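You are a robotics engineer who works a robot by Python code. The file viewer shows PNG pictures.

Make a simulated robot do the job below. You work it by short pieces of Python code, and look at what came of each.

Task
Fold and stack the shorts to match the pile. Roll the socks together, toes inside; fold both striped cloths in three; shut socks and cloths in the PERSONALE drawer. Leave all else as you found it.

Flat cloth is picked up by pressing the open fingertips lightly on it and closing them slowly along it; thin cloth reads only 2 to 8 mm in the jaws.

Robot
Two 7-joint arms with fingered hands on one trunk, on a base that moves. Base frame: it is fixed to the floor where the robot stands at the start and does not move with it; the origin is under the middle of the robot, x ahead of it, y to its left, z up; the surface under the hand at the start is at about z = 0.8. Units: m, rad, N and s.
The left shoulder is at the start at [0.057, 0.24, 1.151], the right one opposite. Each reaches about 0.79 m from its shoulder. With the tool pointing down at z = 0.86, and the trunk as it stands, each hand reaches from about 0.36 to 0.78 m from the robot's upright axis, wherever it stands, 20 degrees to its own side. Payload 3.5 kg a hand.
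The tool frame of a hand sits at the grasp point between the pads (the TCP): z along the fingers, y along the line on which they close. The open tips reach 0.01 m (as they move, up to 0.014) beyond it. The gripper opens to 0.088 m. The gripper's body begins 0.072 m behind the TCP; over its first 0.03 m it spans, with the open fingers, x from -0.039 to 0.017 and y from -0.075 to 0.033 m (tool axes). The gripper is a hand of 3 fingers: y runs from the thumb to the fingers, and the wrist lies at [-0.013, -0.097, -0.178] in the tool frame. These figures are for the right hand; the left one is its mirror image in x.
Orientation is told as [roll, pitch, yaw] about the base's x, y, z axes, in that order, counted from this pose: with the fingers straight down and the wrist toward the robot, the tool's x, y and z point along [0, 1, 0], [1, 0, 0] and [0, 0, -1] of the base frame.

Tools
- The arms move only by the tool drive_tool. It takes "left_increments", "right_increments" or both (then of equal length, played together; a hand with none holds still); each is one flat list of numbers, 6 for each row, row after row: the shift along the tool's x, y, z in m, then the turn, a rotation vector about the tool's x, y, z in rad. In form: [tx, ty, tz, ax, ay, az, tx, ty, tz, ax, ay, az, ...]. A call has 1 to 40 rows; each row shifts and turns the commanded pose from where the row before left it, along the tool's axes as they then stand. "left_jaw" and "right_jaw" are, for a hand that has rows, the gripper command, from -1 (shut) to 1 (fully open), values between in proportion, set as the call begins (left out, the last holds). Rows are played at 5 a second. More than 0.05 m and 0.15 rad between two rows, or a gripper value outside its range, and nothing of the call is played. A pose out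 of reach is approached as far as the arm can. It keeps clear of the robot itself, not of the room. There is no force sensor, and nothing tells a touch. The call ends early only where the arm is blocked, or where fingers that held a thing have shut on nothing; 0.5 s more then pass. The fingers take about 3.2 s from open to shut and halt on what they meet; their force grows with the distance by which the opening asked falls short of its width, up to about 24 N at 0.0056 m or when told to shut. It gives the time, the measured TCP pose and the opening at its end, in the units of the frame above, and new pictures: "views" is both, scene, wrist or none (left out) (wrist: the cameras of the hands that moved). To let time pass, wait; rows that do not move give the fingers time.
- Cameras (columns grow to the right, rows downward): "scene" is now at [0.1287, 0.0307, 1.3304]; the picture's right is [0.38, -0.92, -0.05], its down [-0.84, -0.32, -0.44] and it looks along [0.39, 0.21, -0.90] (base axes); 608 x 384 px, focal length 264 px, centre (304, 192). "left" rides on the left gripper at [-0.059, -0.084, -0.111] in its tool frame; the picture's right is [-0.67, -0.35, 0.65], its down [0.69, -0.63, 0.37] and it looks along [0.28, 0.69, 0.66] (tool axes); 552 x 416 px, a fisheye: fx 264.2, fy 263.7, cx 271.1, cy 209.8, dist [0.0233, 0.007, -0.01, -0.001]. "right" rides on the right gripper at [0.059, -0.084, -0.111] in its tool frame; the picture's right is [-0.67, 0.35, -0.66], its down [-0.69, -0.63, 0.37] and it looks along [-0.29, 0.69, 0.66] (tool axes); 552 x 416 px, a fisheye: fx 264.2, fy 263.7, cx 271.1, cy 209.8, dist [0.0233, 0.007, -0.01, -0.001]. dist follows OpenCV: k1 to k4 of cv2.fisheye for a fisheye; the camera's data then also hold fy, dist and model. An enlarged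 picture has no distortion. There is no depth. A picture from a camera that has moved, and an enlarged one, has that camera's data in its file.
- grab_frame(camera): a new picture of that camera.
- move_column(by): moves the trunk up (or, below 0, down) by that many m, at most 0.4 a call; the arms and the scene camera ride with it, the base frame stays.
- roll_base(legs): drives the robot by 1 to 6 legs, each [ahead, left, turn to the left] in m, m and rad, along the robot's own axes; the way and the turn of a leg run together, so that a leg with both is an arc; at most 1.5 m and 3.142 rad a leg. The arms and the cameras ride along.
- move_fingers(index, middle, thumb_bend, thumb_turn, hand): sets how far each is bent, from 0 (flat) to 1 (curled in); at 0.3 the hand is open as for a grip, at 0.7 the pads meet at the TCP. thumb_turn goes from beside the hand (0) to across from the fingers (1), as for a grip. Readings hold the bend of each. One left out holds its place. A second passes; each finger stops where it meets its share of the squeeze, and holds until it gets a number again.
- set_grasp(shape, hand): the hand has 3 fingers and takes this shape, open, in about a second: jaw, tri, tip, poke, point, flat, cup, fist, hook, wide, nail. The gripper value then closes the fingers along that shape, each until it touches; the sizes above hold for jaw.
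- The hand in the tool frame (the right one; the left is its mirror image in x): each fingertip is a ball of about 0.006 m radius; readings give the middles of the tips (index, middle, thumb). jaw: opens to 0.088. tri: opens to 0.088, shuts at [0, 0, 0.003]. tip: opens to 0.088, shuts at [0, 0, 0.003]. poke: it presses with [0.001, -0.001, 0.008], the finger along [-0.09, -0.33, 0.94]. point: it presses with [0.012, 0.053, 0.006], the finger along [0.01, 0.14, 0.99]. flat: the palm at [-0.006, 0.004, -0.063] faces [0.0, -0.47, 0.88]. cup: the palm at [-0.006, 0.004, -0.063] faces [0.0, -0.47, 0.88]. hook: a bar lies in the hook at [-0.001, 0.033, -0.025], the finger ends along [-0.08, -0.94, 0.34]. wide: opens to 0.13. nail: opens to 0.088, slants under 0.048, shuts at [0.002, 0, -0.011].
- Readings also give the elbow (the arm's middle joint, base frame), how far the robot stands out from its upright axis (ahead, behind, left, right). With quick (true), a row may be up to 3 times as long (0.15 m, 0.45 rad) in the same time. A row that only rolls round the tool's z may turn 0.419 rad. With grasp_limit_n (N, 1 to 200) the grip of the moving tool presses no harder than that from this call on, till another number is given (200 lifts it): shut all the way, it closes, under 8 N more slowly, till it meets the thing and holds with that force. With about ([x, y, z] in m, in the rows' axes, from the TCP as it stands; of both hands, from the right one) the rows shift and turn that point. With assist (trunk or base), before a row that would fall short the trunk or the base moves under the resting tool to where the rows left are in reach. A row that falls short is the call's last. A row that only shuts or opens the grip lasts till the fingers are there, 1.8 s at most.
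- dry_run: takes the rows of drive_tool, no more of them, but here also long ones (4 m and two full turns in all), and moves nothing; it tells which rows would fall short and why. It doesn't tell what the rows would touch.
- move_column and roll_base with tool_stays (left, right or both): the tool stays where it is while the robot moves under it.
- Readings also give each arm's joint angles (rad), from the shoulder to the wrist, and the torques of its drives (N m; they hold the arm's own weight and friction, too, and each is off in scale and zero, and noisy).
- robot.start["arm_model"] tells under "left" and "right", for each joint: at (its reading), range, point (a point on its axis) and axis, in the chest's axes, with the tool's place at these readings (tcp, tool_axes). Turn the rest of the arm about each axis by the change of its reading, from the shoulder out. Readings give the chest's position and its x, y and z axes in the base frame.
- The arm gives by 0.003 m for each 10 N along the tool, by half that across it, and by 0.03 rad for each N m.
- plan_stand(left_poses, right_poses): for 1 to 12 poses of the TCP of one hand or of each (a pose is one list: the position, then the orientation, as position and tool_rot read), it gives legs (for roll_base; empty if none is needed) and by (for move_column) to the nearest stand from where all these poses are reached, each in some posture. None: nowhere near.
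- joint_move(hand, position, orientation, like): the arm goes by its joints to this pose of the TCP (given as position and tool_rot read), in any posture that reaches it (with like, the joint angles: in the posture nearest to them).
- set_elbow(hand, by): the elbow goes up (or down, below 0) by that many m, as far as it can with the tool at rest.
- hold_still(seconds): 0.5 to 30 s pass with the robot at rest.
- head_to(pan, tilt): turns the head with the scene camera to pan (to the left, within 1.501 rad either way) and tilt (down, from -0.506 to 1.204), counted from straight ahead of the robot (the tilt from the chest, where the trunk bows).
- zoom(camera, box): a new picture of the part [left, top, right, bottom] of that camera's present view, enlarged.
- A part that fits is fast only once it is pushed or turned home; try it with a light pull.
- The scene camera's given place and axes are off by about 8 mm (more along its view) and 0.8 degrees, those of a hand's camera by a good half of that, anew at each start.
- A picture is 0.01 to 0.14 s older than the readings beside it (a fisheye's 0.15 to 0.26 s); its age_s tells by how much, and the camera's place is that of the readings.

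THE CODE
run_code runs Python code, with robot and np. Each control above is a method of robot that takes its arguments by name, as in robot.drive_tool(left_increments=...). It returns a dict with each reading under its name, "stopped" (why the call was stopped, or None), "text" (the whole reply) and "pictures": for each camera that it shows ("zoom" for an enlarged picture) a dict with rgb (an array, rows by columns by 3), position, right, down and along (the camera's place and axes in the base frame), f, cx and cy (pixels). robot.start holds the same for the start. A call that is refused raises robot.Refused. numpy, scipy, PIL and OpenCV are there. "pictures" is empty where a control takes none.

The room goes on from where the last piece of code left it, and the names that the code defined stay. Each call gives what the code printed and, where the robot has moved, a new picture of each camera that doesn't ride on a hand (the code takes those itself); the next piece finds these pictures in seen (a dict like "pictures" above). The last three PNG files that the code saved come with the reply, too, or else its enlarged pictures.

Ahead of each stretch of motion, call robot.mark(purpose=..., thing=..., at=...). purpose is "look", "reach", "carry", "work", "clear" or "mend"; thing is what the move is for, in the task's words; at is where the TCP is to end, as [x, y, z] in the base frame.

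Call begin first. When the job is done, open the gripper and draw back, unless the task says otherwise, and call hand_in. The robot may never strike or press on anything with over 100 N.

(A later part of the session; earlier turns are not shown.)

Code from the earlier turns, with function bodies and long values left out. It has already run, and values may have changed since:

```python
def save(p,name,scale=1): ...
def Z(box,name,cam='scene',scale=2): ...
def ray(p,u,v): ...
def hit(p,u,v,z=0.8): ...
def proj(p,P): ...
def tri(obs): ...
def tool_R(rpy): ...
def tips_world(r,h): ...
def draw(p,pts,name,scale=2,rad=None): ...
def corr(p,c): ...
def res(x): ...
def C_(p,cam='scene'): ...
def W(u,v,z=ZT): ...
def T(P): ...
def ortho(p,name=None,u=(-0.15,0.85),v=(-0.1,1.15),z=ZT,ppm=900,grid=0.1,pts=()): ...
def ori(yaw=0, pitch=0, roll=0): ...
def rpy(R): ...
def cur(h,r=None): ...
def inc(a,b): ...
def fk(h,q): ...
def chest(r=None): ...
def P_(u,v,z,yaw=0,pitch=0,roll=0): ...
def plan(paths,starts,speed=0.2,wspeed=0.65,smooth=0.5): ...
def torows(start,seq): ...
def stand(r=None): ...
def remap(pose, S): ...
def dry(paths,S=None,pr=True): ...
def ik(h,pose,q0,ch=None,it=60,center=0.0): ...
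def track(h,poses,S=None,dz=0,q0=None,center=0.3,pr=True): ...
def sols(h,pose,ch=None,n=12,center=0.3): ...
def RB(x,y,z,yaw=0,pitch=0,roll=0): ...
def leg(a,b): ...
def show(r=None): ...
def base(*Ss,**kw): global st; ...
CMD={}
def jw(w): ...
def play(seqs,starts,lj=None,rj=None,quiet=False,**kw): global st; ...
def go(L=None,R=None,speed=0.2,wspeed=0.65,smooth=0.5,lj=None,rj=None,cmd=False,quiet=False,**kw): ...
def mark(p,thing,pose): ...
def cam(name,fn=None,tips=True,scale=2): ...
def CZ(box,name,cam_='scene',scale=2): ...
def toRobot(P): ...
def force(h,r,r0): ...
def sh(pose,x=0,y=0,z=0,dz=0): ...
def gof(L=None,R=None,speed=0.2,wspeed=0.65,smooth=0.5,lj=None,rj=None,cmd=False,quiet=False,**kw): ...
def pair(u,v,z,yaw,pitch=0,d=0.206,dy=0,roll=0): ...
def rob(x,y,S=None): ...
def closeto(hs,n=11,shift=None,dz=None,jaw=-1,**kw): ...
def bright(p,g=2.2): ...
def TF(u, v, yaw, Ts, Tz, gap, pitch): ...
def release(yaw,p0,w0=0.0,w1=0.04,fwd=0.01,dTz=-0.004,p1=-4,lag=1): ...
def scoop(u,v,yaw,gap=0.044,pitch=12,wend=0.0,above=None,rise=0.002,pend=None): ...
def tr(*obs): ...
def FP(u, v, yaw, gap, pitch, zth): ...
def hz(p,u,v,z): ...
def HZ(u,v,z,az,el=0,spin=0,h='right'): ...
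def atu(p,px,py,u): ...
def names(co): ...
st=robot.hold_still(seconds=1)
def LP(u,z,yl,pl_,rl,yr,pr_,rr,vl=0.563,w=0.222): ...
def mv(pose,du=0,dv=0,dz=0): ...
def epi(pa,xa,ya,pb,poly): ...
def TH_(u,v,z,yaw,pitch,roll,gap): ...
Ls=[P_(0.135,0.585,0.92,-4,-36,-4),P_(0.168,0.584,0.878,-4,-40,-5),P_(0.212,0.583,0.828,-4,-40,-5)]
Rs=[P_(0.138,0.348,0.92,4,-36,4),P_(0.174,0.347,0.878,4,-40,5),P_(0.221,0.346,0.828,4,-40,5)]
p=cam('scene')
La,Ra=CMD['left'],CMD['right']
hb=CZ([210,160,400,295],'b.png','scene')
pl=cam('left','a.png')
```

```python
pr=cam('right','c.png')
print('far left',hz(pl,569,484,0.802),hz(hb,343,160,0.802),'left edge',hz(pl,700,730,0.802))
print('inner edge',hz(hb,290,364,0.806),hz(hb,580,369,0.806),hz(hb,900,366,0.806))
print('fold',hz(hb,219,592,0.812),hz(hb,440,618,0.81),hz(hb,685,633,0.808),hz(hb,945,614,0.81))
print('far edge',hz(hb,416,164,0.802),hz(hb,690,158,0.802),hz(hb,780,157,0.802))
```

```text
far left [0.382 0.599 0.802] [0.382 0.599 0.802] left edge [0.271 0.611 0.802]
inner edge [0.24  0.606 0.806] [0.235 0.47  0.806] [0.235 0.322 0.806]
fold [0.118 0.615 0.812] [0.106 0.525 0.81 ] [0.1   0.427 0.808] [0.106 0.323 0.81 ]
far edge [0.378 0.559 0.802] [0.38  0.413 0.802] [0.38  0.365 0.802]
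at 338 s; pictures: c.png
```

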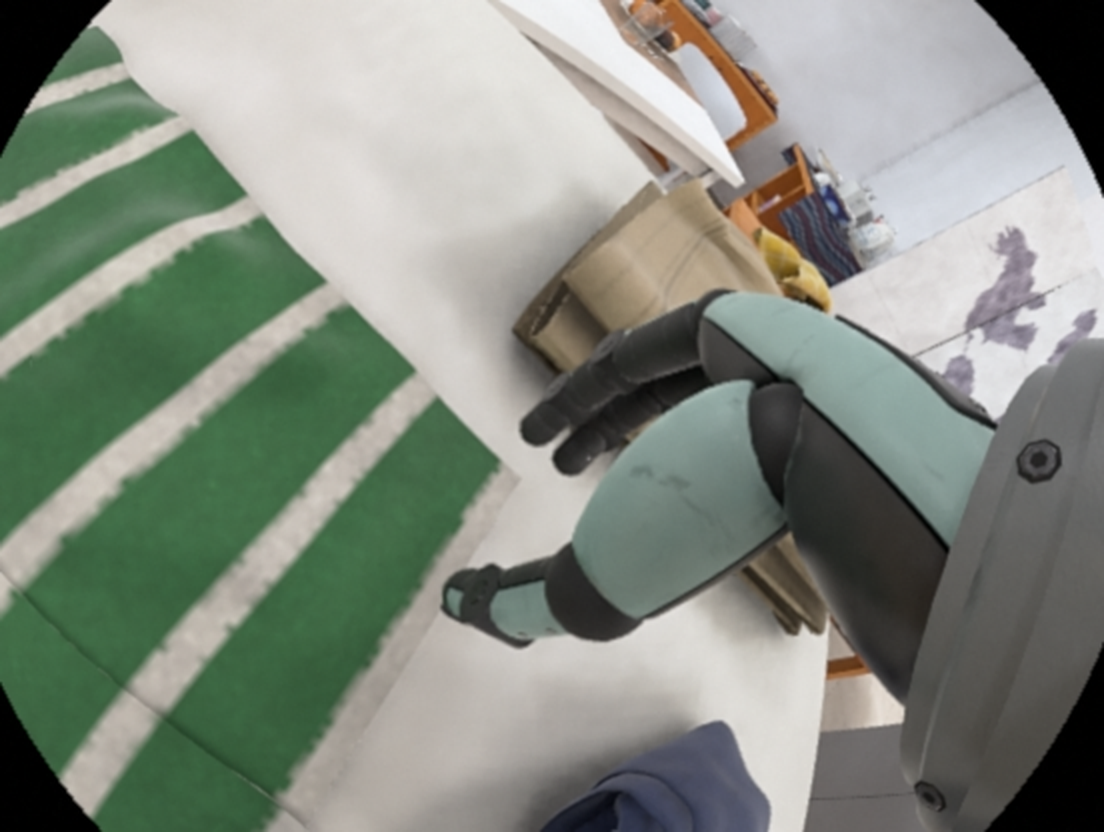

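```python
cr=hz(pr,521,479,0.802); print(cr)
gp=0.044; hh=(gp+0.012)/2
L1=P_(0.381-0.005-hh,0.599+0.003-0.018,0.8093,-5,0,0); R1=P_(cr[0]-0.005-hh,cr[1]+0.003+0.018,0.8090,-3,0,0)
CMD['left']=cur('left'); CMD['right']=cur('right')
mark('reach','green striped cloth',R1)
gof([sh(L1,dz=0.012),L1],[sh(R1,dz=0.012),R1],speed=[0.07,0.035],smooth=0.3,cmd=True)
print(T(tips_world(st,'left')).round(4),T(tips_world(st,'right')).round(4))
l2=CZ([220,160,400,340],'a.png','left'); rb=CZ([150,160,330,340],'b.png','right')
```

```text
[0.379 0.312 0.802]
l [0.3484 0.5836 0.8113] ypr [-4.9  0.4  0.1] w 0.0451 q [ 1.27  0.39 -1.01  0.7   1.08 -0.95  0.83]
r [0.346  0.3328 0.8106] ypr [-2.8  0.3  0.2] w 0.0451 q [ 1.31  0.38 -1.14  0.71  1.06 -1.    1.11]
stand [-0.358  0.45   0.158] chest [-0.346  0.451  1.155] t 339.3 stopped None
err {'l': array([ 0.4, -0.4,  2. ]), 'r': array([ 0. , -0.2,  1.6])}
[[0.3779 0.5749 0.8074]
 [0.3782 0.5904 0.8078]
 [0.3184 0.586  0.8084]] [[0.3752 0.3365 0.8078]
 [0.3745 0.3217 0.8085]
 [0.3166 0.3346 0.8082]]
at 339 s; pictures: scene, a.png, b.png
```

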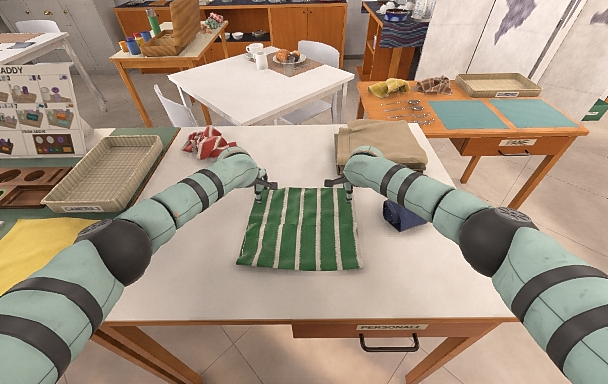

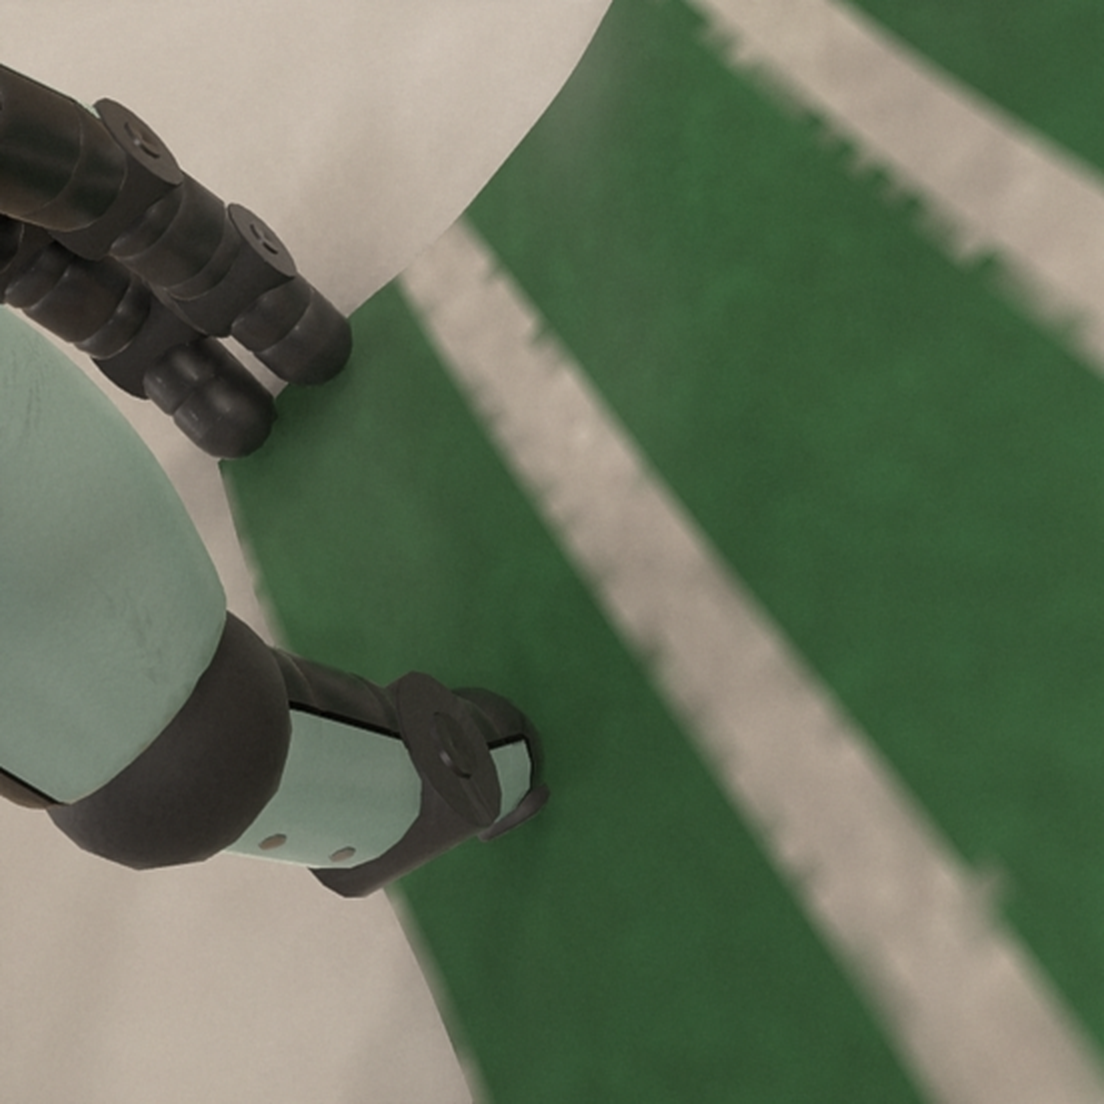

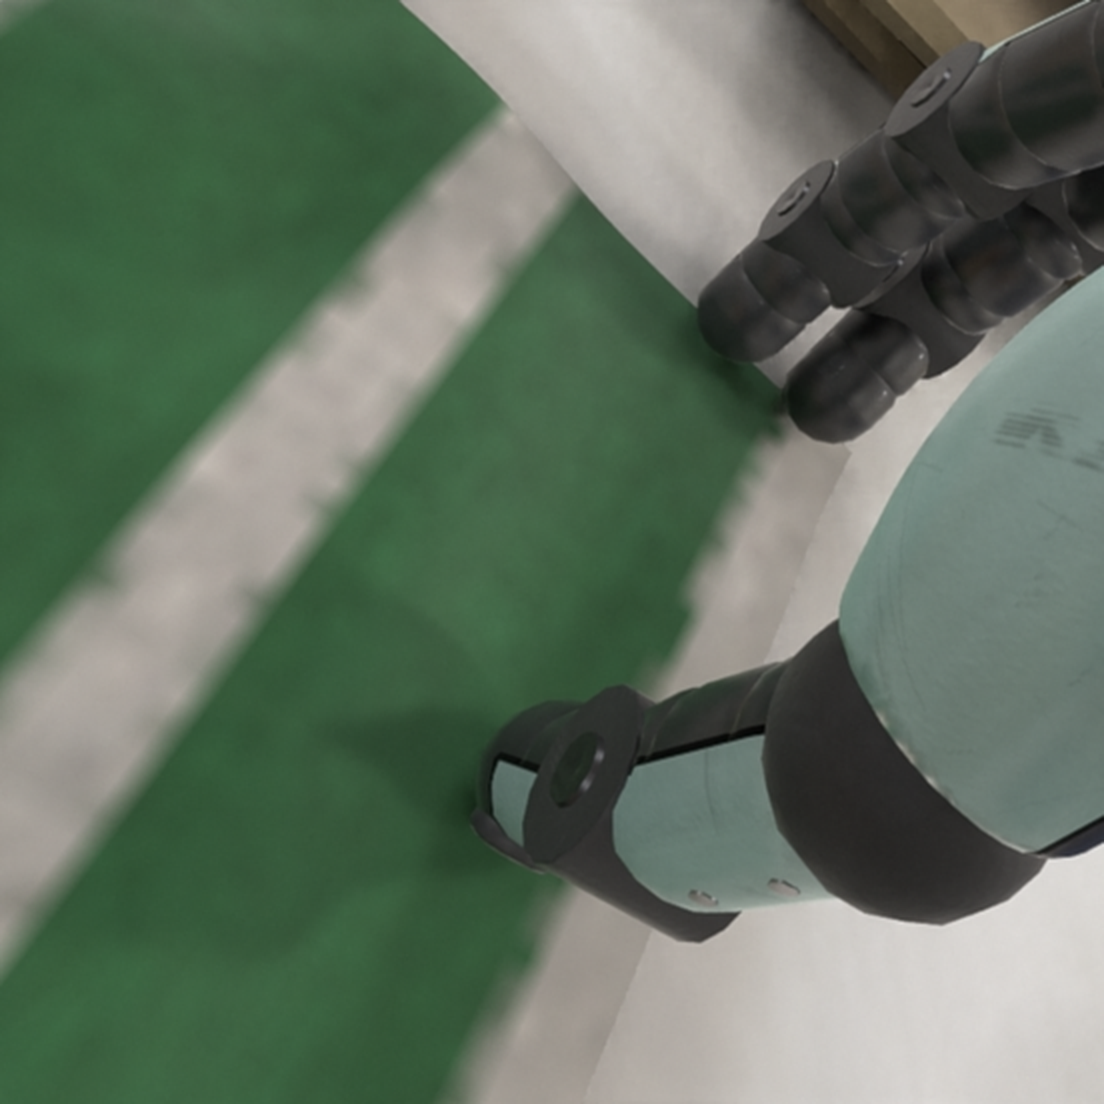

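```python
mark('work','green striped cloth',R1)
closeto(['left','right'],n=10,shift={'left':-0.019,'right':-0.019},grasp_limit_n=16)
print(st['left_fingertips'],st['right_fingertips'])
l2=CZ([220,160,400,340],'a.png','left'); rb=CZ([150,160,330,340],'b.png','right')
hb=CZ([210,160,400,295],'c.png','scene')
```

```text
l [0.329  0.5857 0.812 ] ypr [-4.9  0.3  0.1] w 0.0 q [ 1.21  0.48 -1.02  0.9   1.04 -1.03  0.96]
r [0.3268 0.3342 0.8116] ypr [-2.8  0.4  0.2] w 0.0 q [ 1.28  0.47 -1.19  0.91  1.04 -1.06  1.26]
stand [-0.358  0.45   0.158] chest [-0.347  0.451  1.155] t 341.7 stopped None
err {'l': array([-0.1,  0. ,  2.7]), 'r': array([-0.3,  0.2,  2.6])}
[[-0.0046, 0.0029, 0.0044], [0.0097, 0.0011, 0.0042], [0.0, -0.0113, 0.0029]] [[0.0065, 0.0017, 0.0023], [-0.0102, 0.0042, 0.0041], [-0.0002, -0.0116, 0.0027]]
at 342 s; pictures: scene, a.png, b.png, c.png
```

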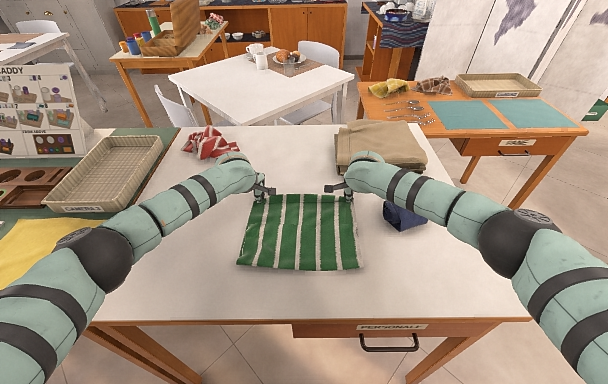

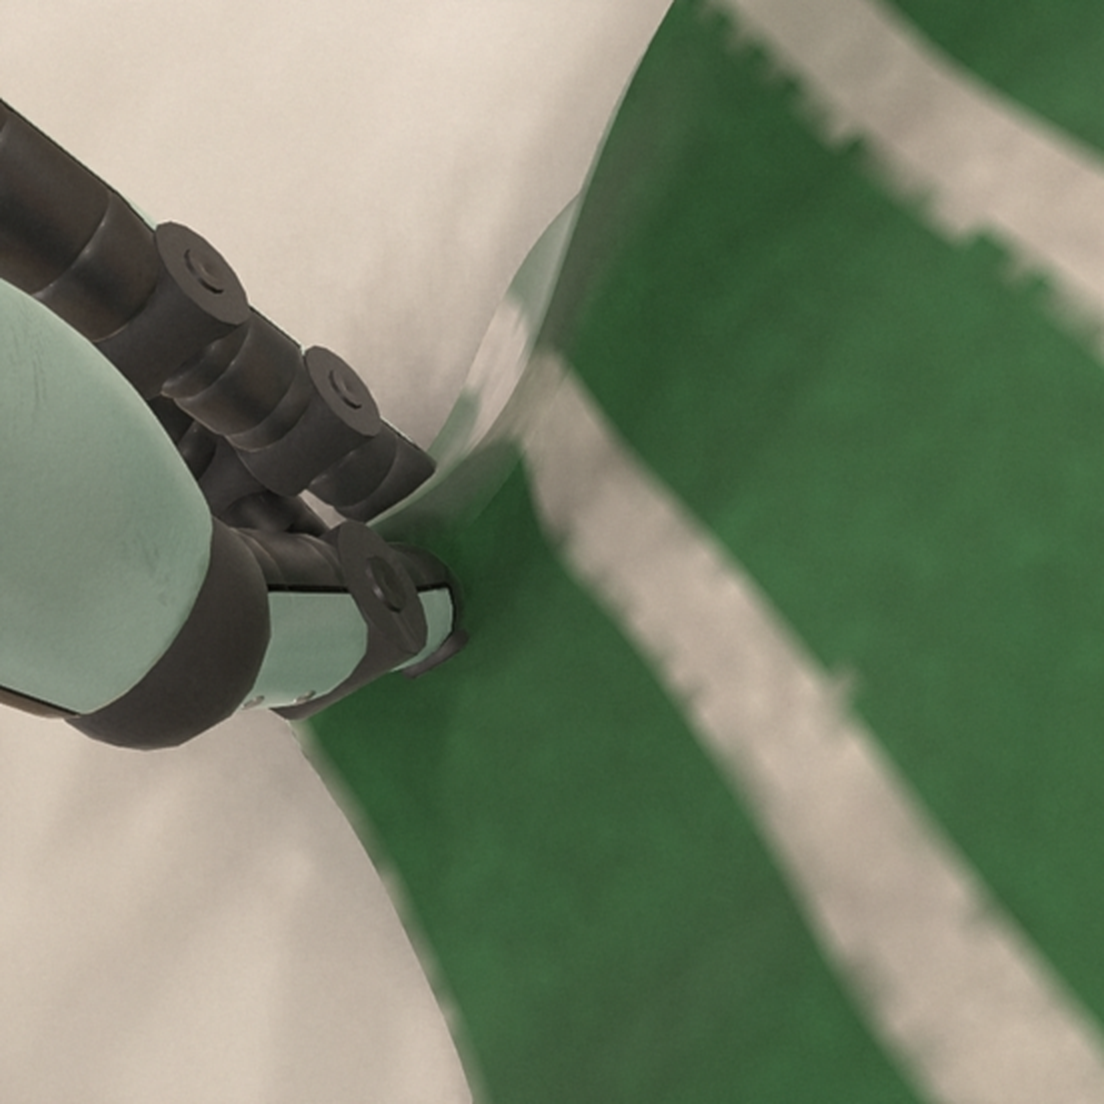

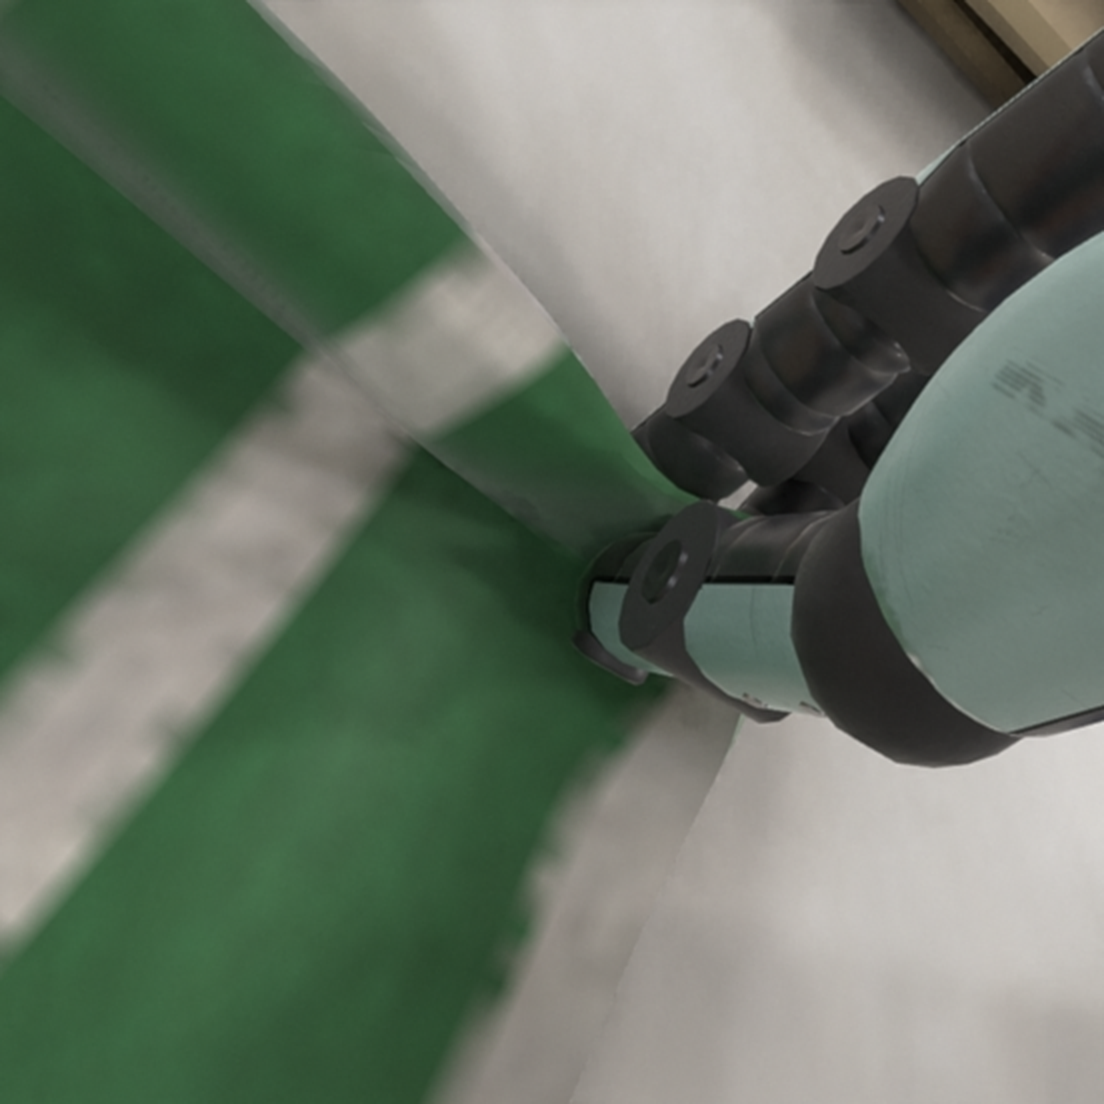

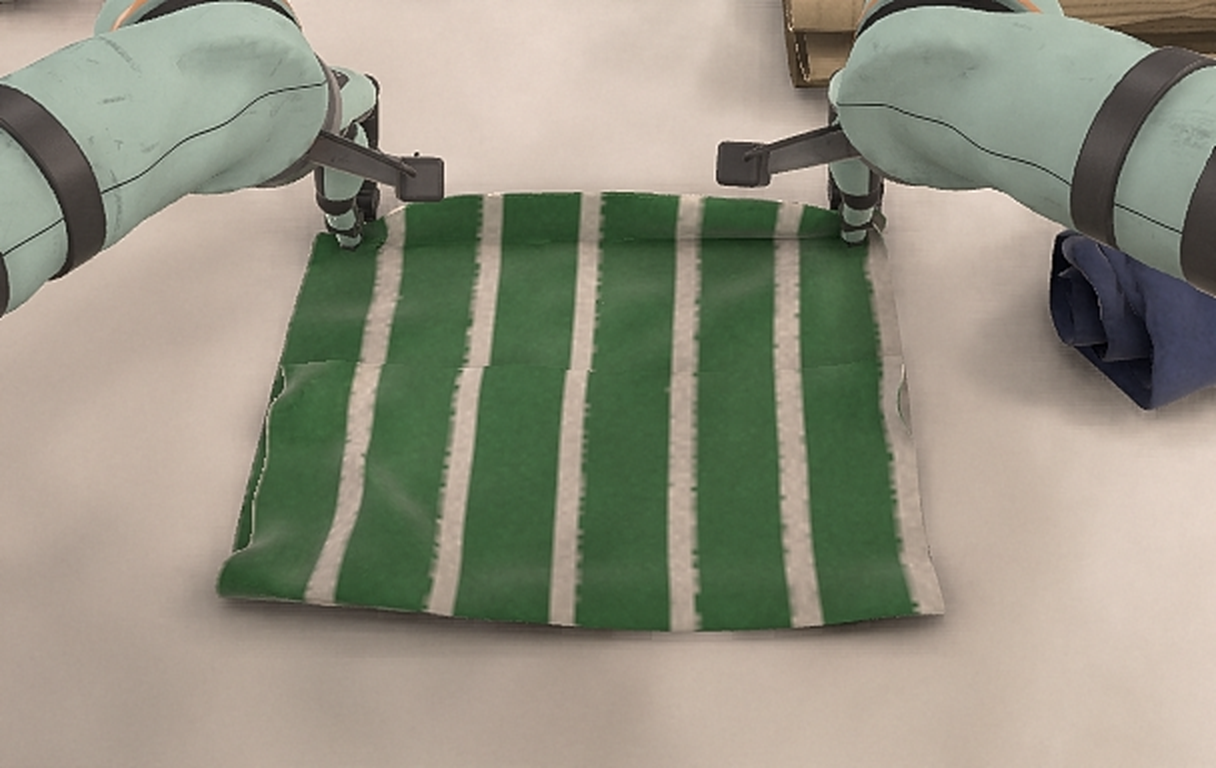

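```python
pts=[(0.305,0.845,0,0.587,0.3365),(0.255,0.876,10,0.589,0.340),(0.205,0.856,28,0.592,0.3425),(0.176,0.828,38,0.5935,0.344)]
Ls=[P_(u_,vl_,z_,-4,pt,0) for u_,z_,pt,vl_,vr_ in pts]; Rs=[P_(u_,vr_,z_,0,pt,0) for u_,z_,pt,vl_,vr_ in pts]
mark('work','green striped cloth',Rs[-1])
gof(Ls,Rs,speed=0.08,wspeed=0.5,smooth=0.4,cmd=True)
print(T(st['left_elbow']).round(3),T(st['right_elbow']).round(3))
hb=CZ([210,160,400,295],'c.png','scene')
pl=cam('left','a.png'); pr=cam('right','b.png')
```

```text
l [0.1761 0.5936 0.8273] ypr [-3.8 38.   0. ] w 0.0 q [ 0.64  0.78 -1.05  1.92 -0.18 -1.26  1.9 ]
r [0.177  0.3433 0.8273] ypr [ 0.1 38.1  0.1] w 0.0 q [ 0.85  0.73 -1.3   1.89 -0.02 -1.55  2.16]
stand [-0.358  0.45   0.158] chest [-0.346  0.452  1.154] t 346.6 stopped None
err {'l': array([ 0.1,  0.1, -0.7]), 'r': array([ 1. , -0.7, -0.7])}
[-0.146  0.867  0.96 ] [-0.095  0.064  0.982]
at 348 s; pictures: scene, c.png, a.png, b.png
```

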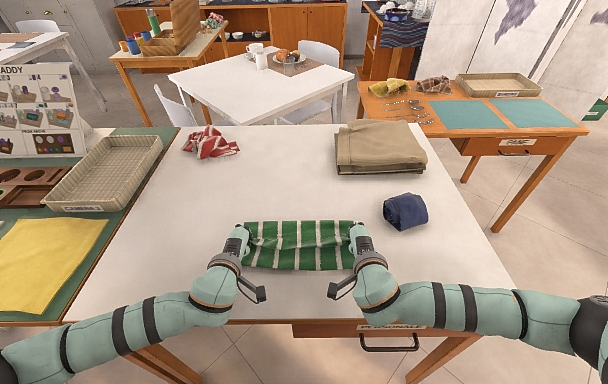

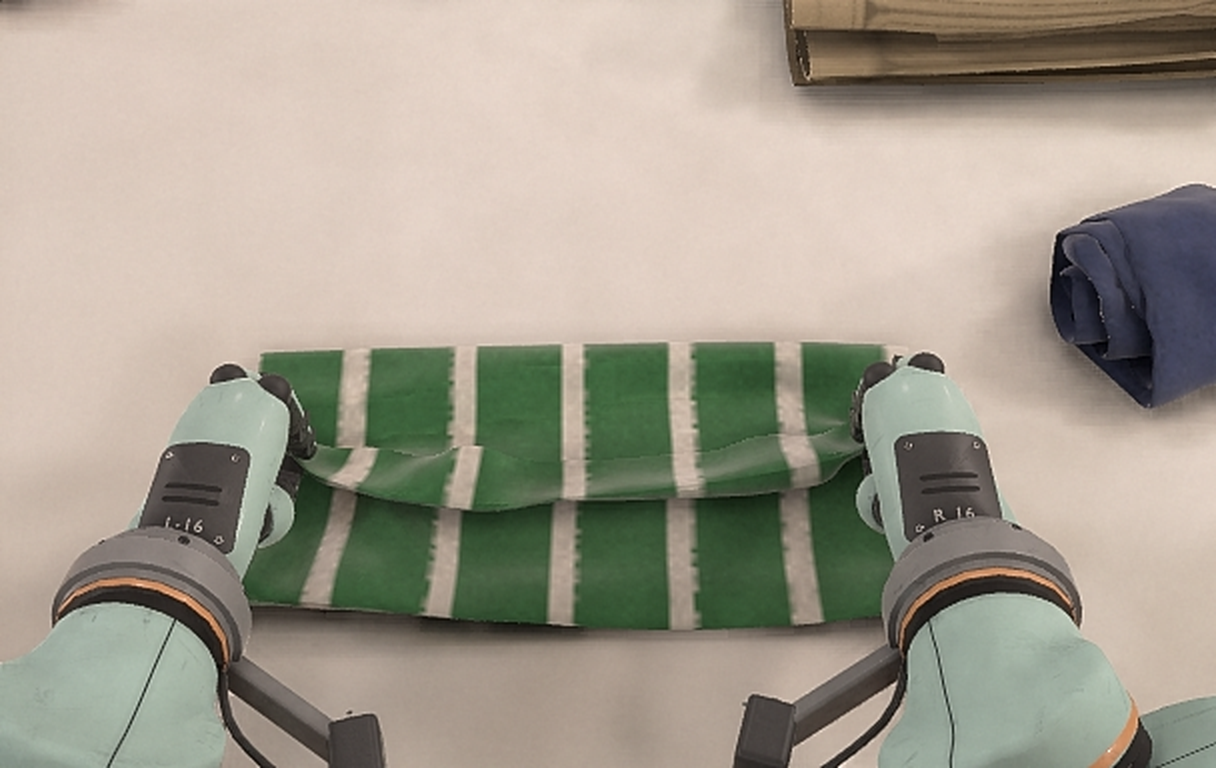

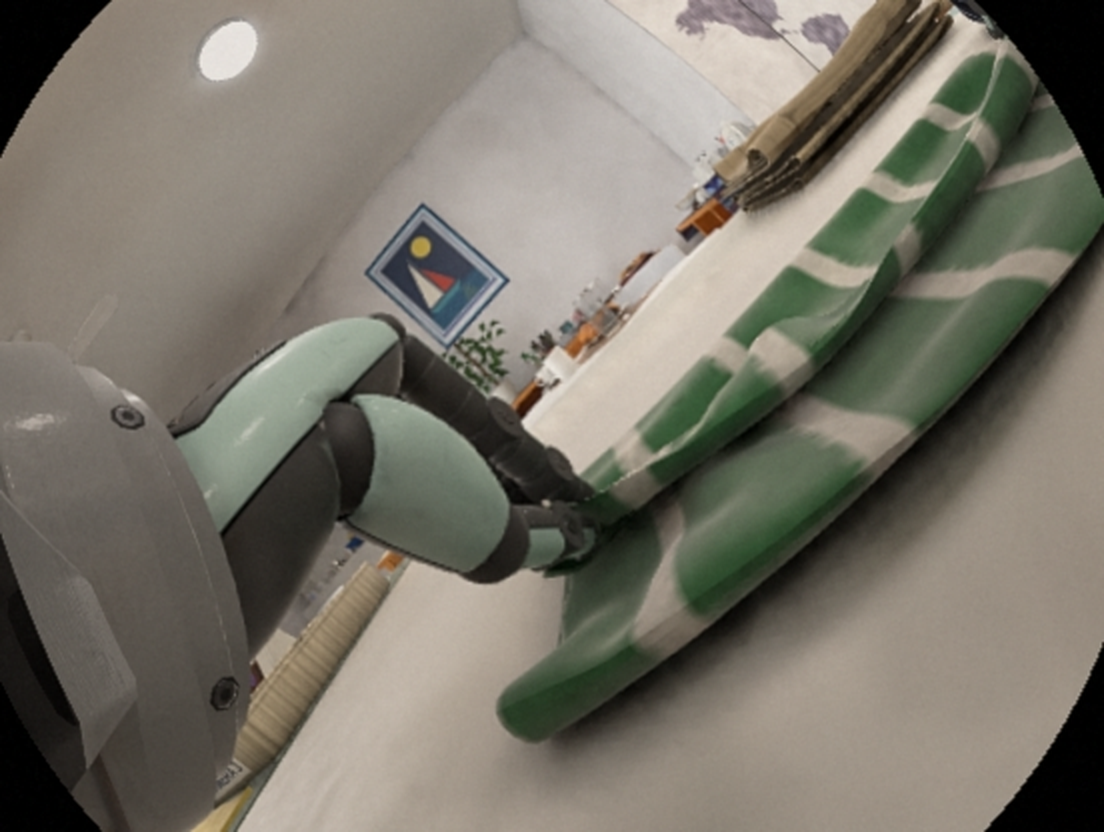

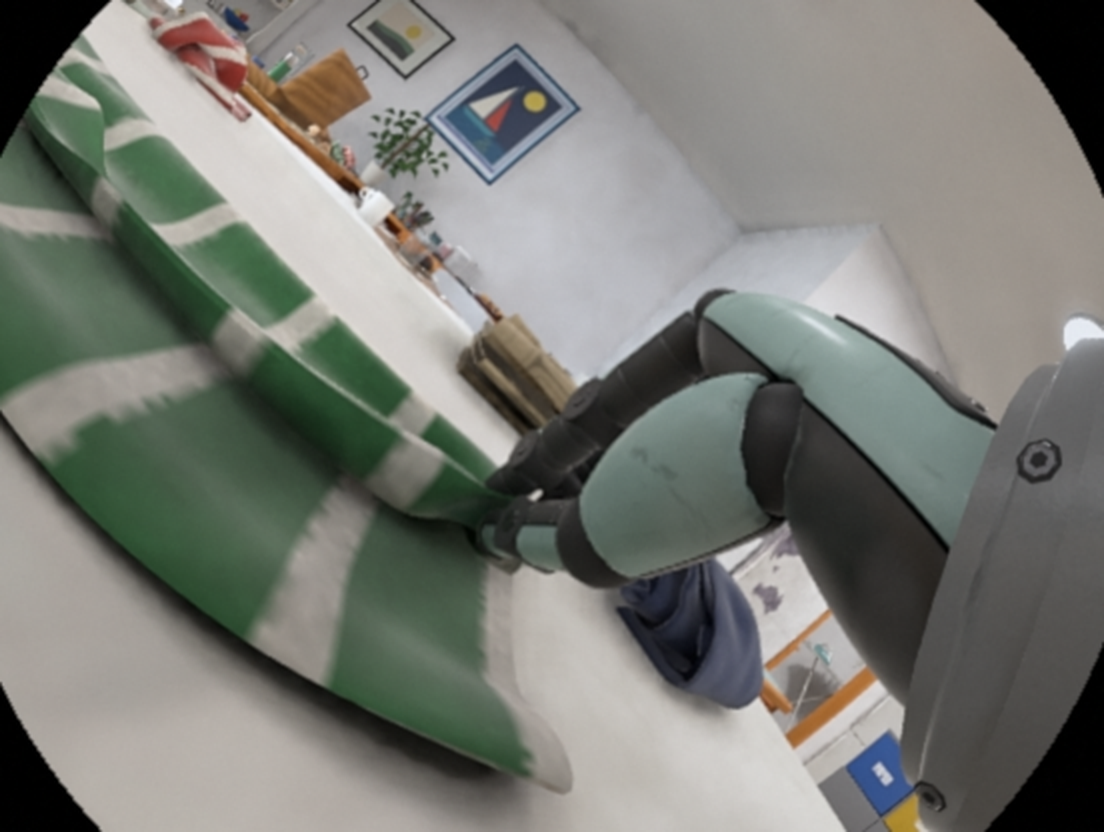

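```python
La,Ra=CMD['left'],CMD['right']
mark('clear','green striped cloth',P_(0.15,0.344,0.84))
play({'left':[sh(La,y=min(0.017,0.0027*i)) for i in range(1,8)],'right':[sh(Ra,y=min(0.017,0.0027*i)) for i in range(1,8)]},dict(CMD),lj=jw(0.034),rj=jw(0.034))
hb=CZ([225,195,385,285],'c.png','scene')
pl=cam('left','a.png'); pr=cam('right','b.png')
```

```text
l [0.1896 0.5925 0.8377] ypr [-3.8 38.   0. ] w 0.0331 q [ 0.67  0.78 -1.03  1.91 -0.13 -1.25  1.87]
r [0.1902 0.3436 0.8384] ypr [ 0.1 38.1  0.1] w 0.0338 q [ 0.88  0.73 -1.27  1.87  0.01 -1.53  2.13]
stand [-0.358  0.45   0.158] chest [-0.346  0.452  1.154] t 350.1 stopped None
err {'l': array([ 0.3, -0. , -0.8]), 'r': array([ 0.8, -0.4, -0.1])}
at 350 s; pictures: scene, c.png, a.png, b.png
```

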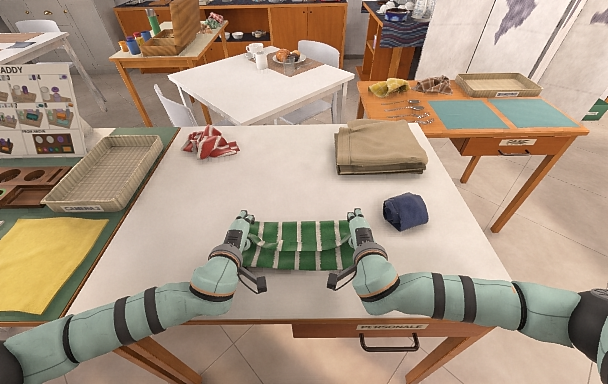

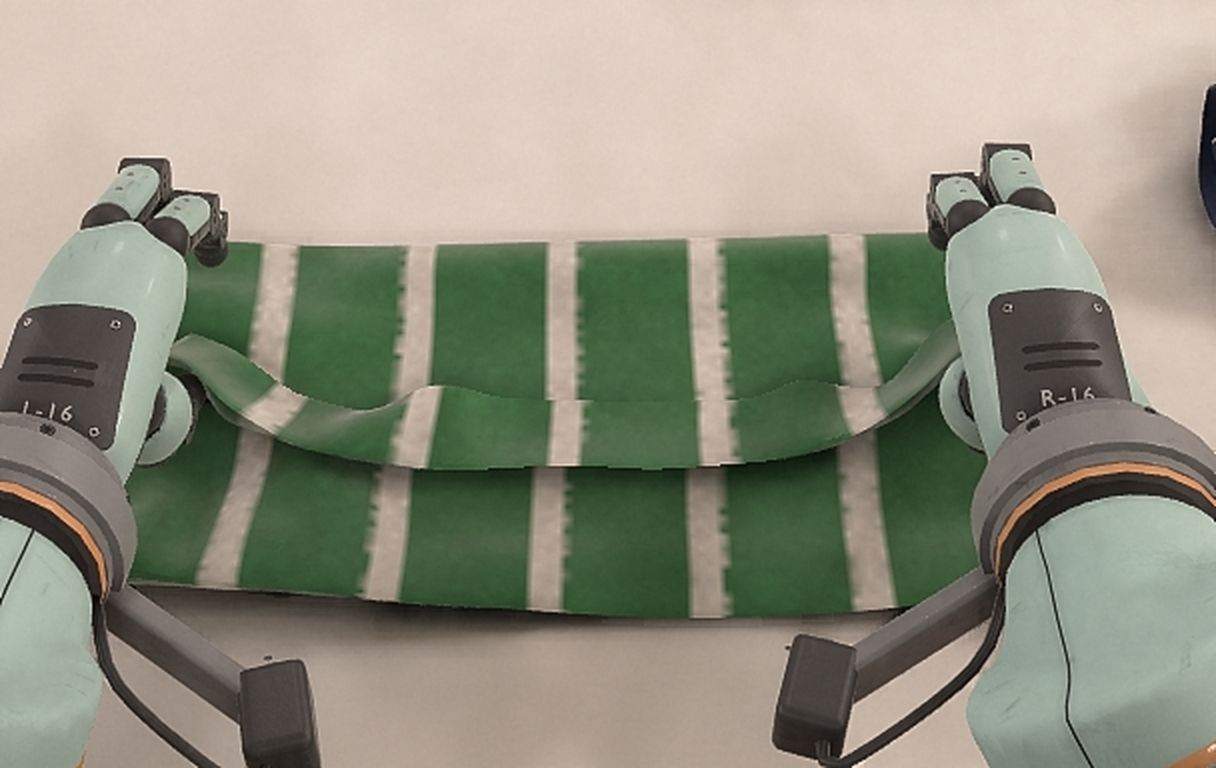

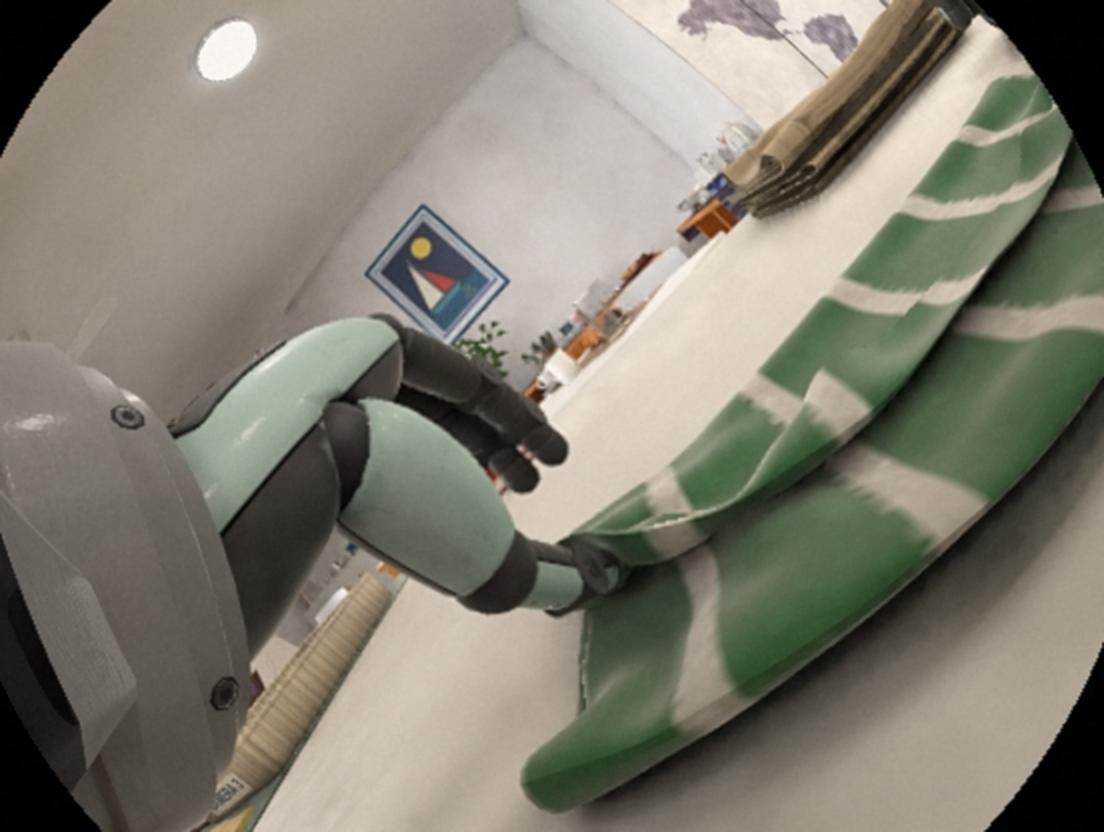

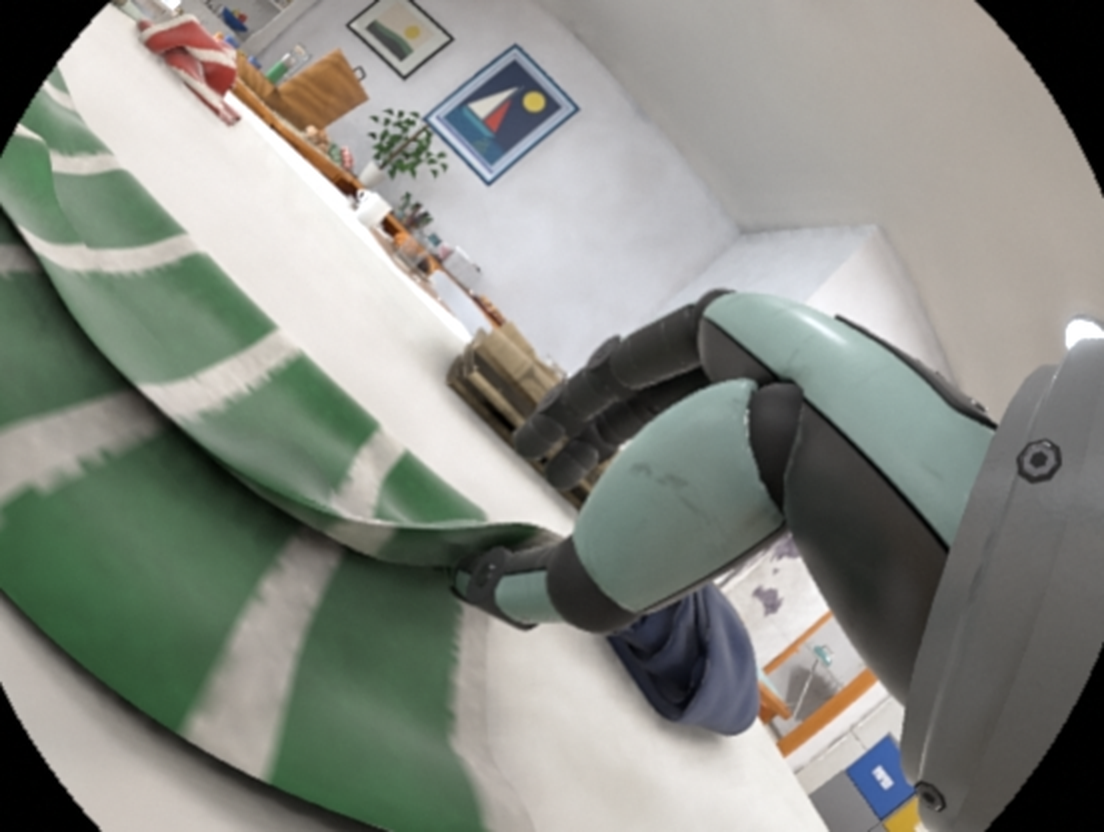

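```python
Ls=[mv(CMD['left'],-0.012,0.022,0.001),P_(0.165,0.622,0.862,-8,22,0)]
Rs=[mv(CMD['right'],-0.012,-0.022,0.001),P_(0.165,0.317,0.862,4,22,0)]
gof(Ls,Rs,speed=[0.04,0.06],smooth=0.3,cmd=True)
hb=CZ([225,195,385,285],'c.png','scene')
l2=CZ([270,150,470,350],'a.png','left'); rb=CZ([80,150,280,350],'b.png','right')
```

```text
l [0.1649 0.6215 0.861 ] ypr [-8.  22.2  0. ] w 0.0331 q [ 0.78  1.   -1.01  2.08  0.4  -1.25  1.68]
r [0.1652 0.3163 0.8612] ypr [ 4.1 22.3  0.3] w 0.0338 q [ 0.96  0.93 -1.22  2.07  0.45 -1.46  1.95]
stand [-0.358  0.45   0.158] chest [-0.346  0.452  1.155] t 352.0 stopped None
err {'l': array([-0.1, -0.5, -1. ]), 'r': array([ 0.2, -0.7, -0.8])}
at 352 s; pictures: scene, c.png, a.png, b.png
```

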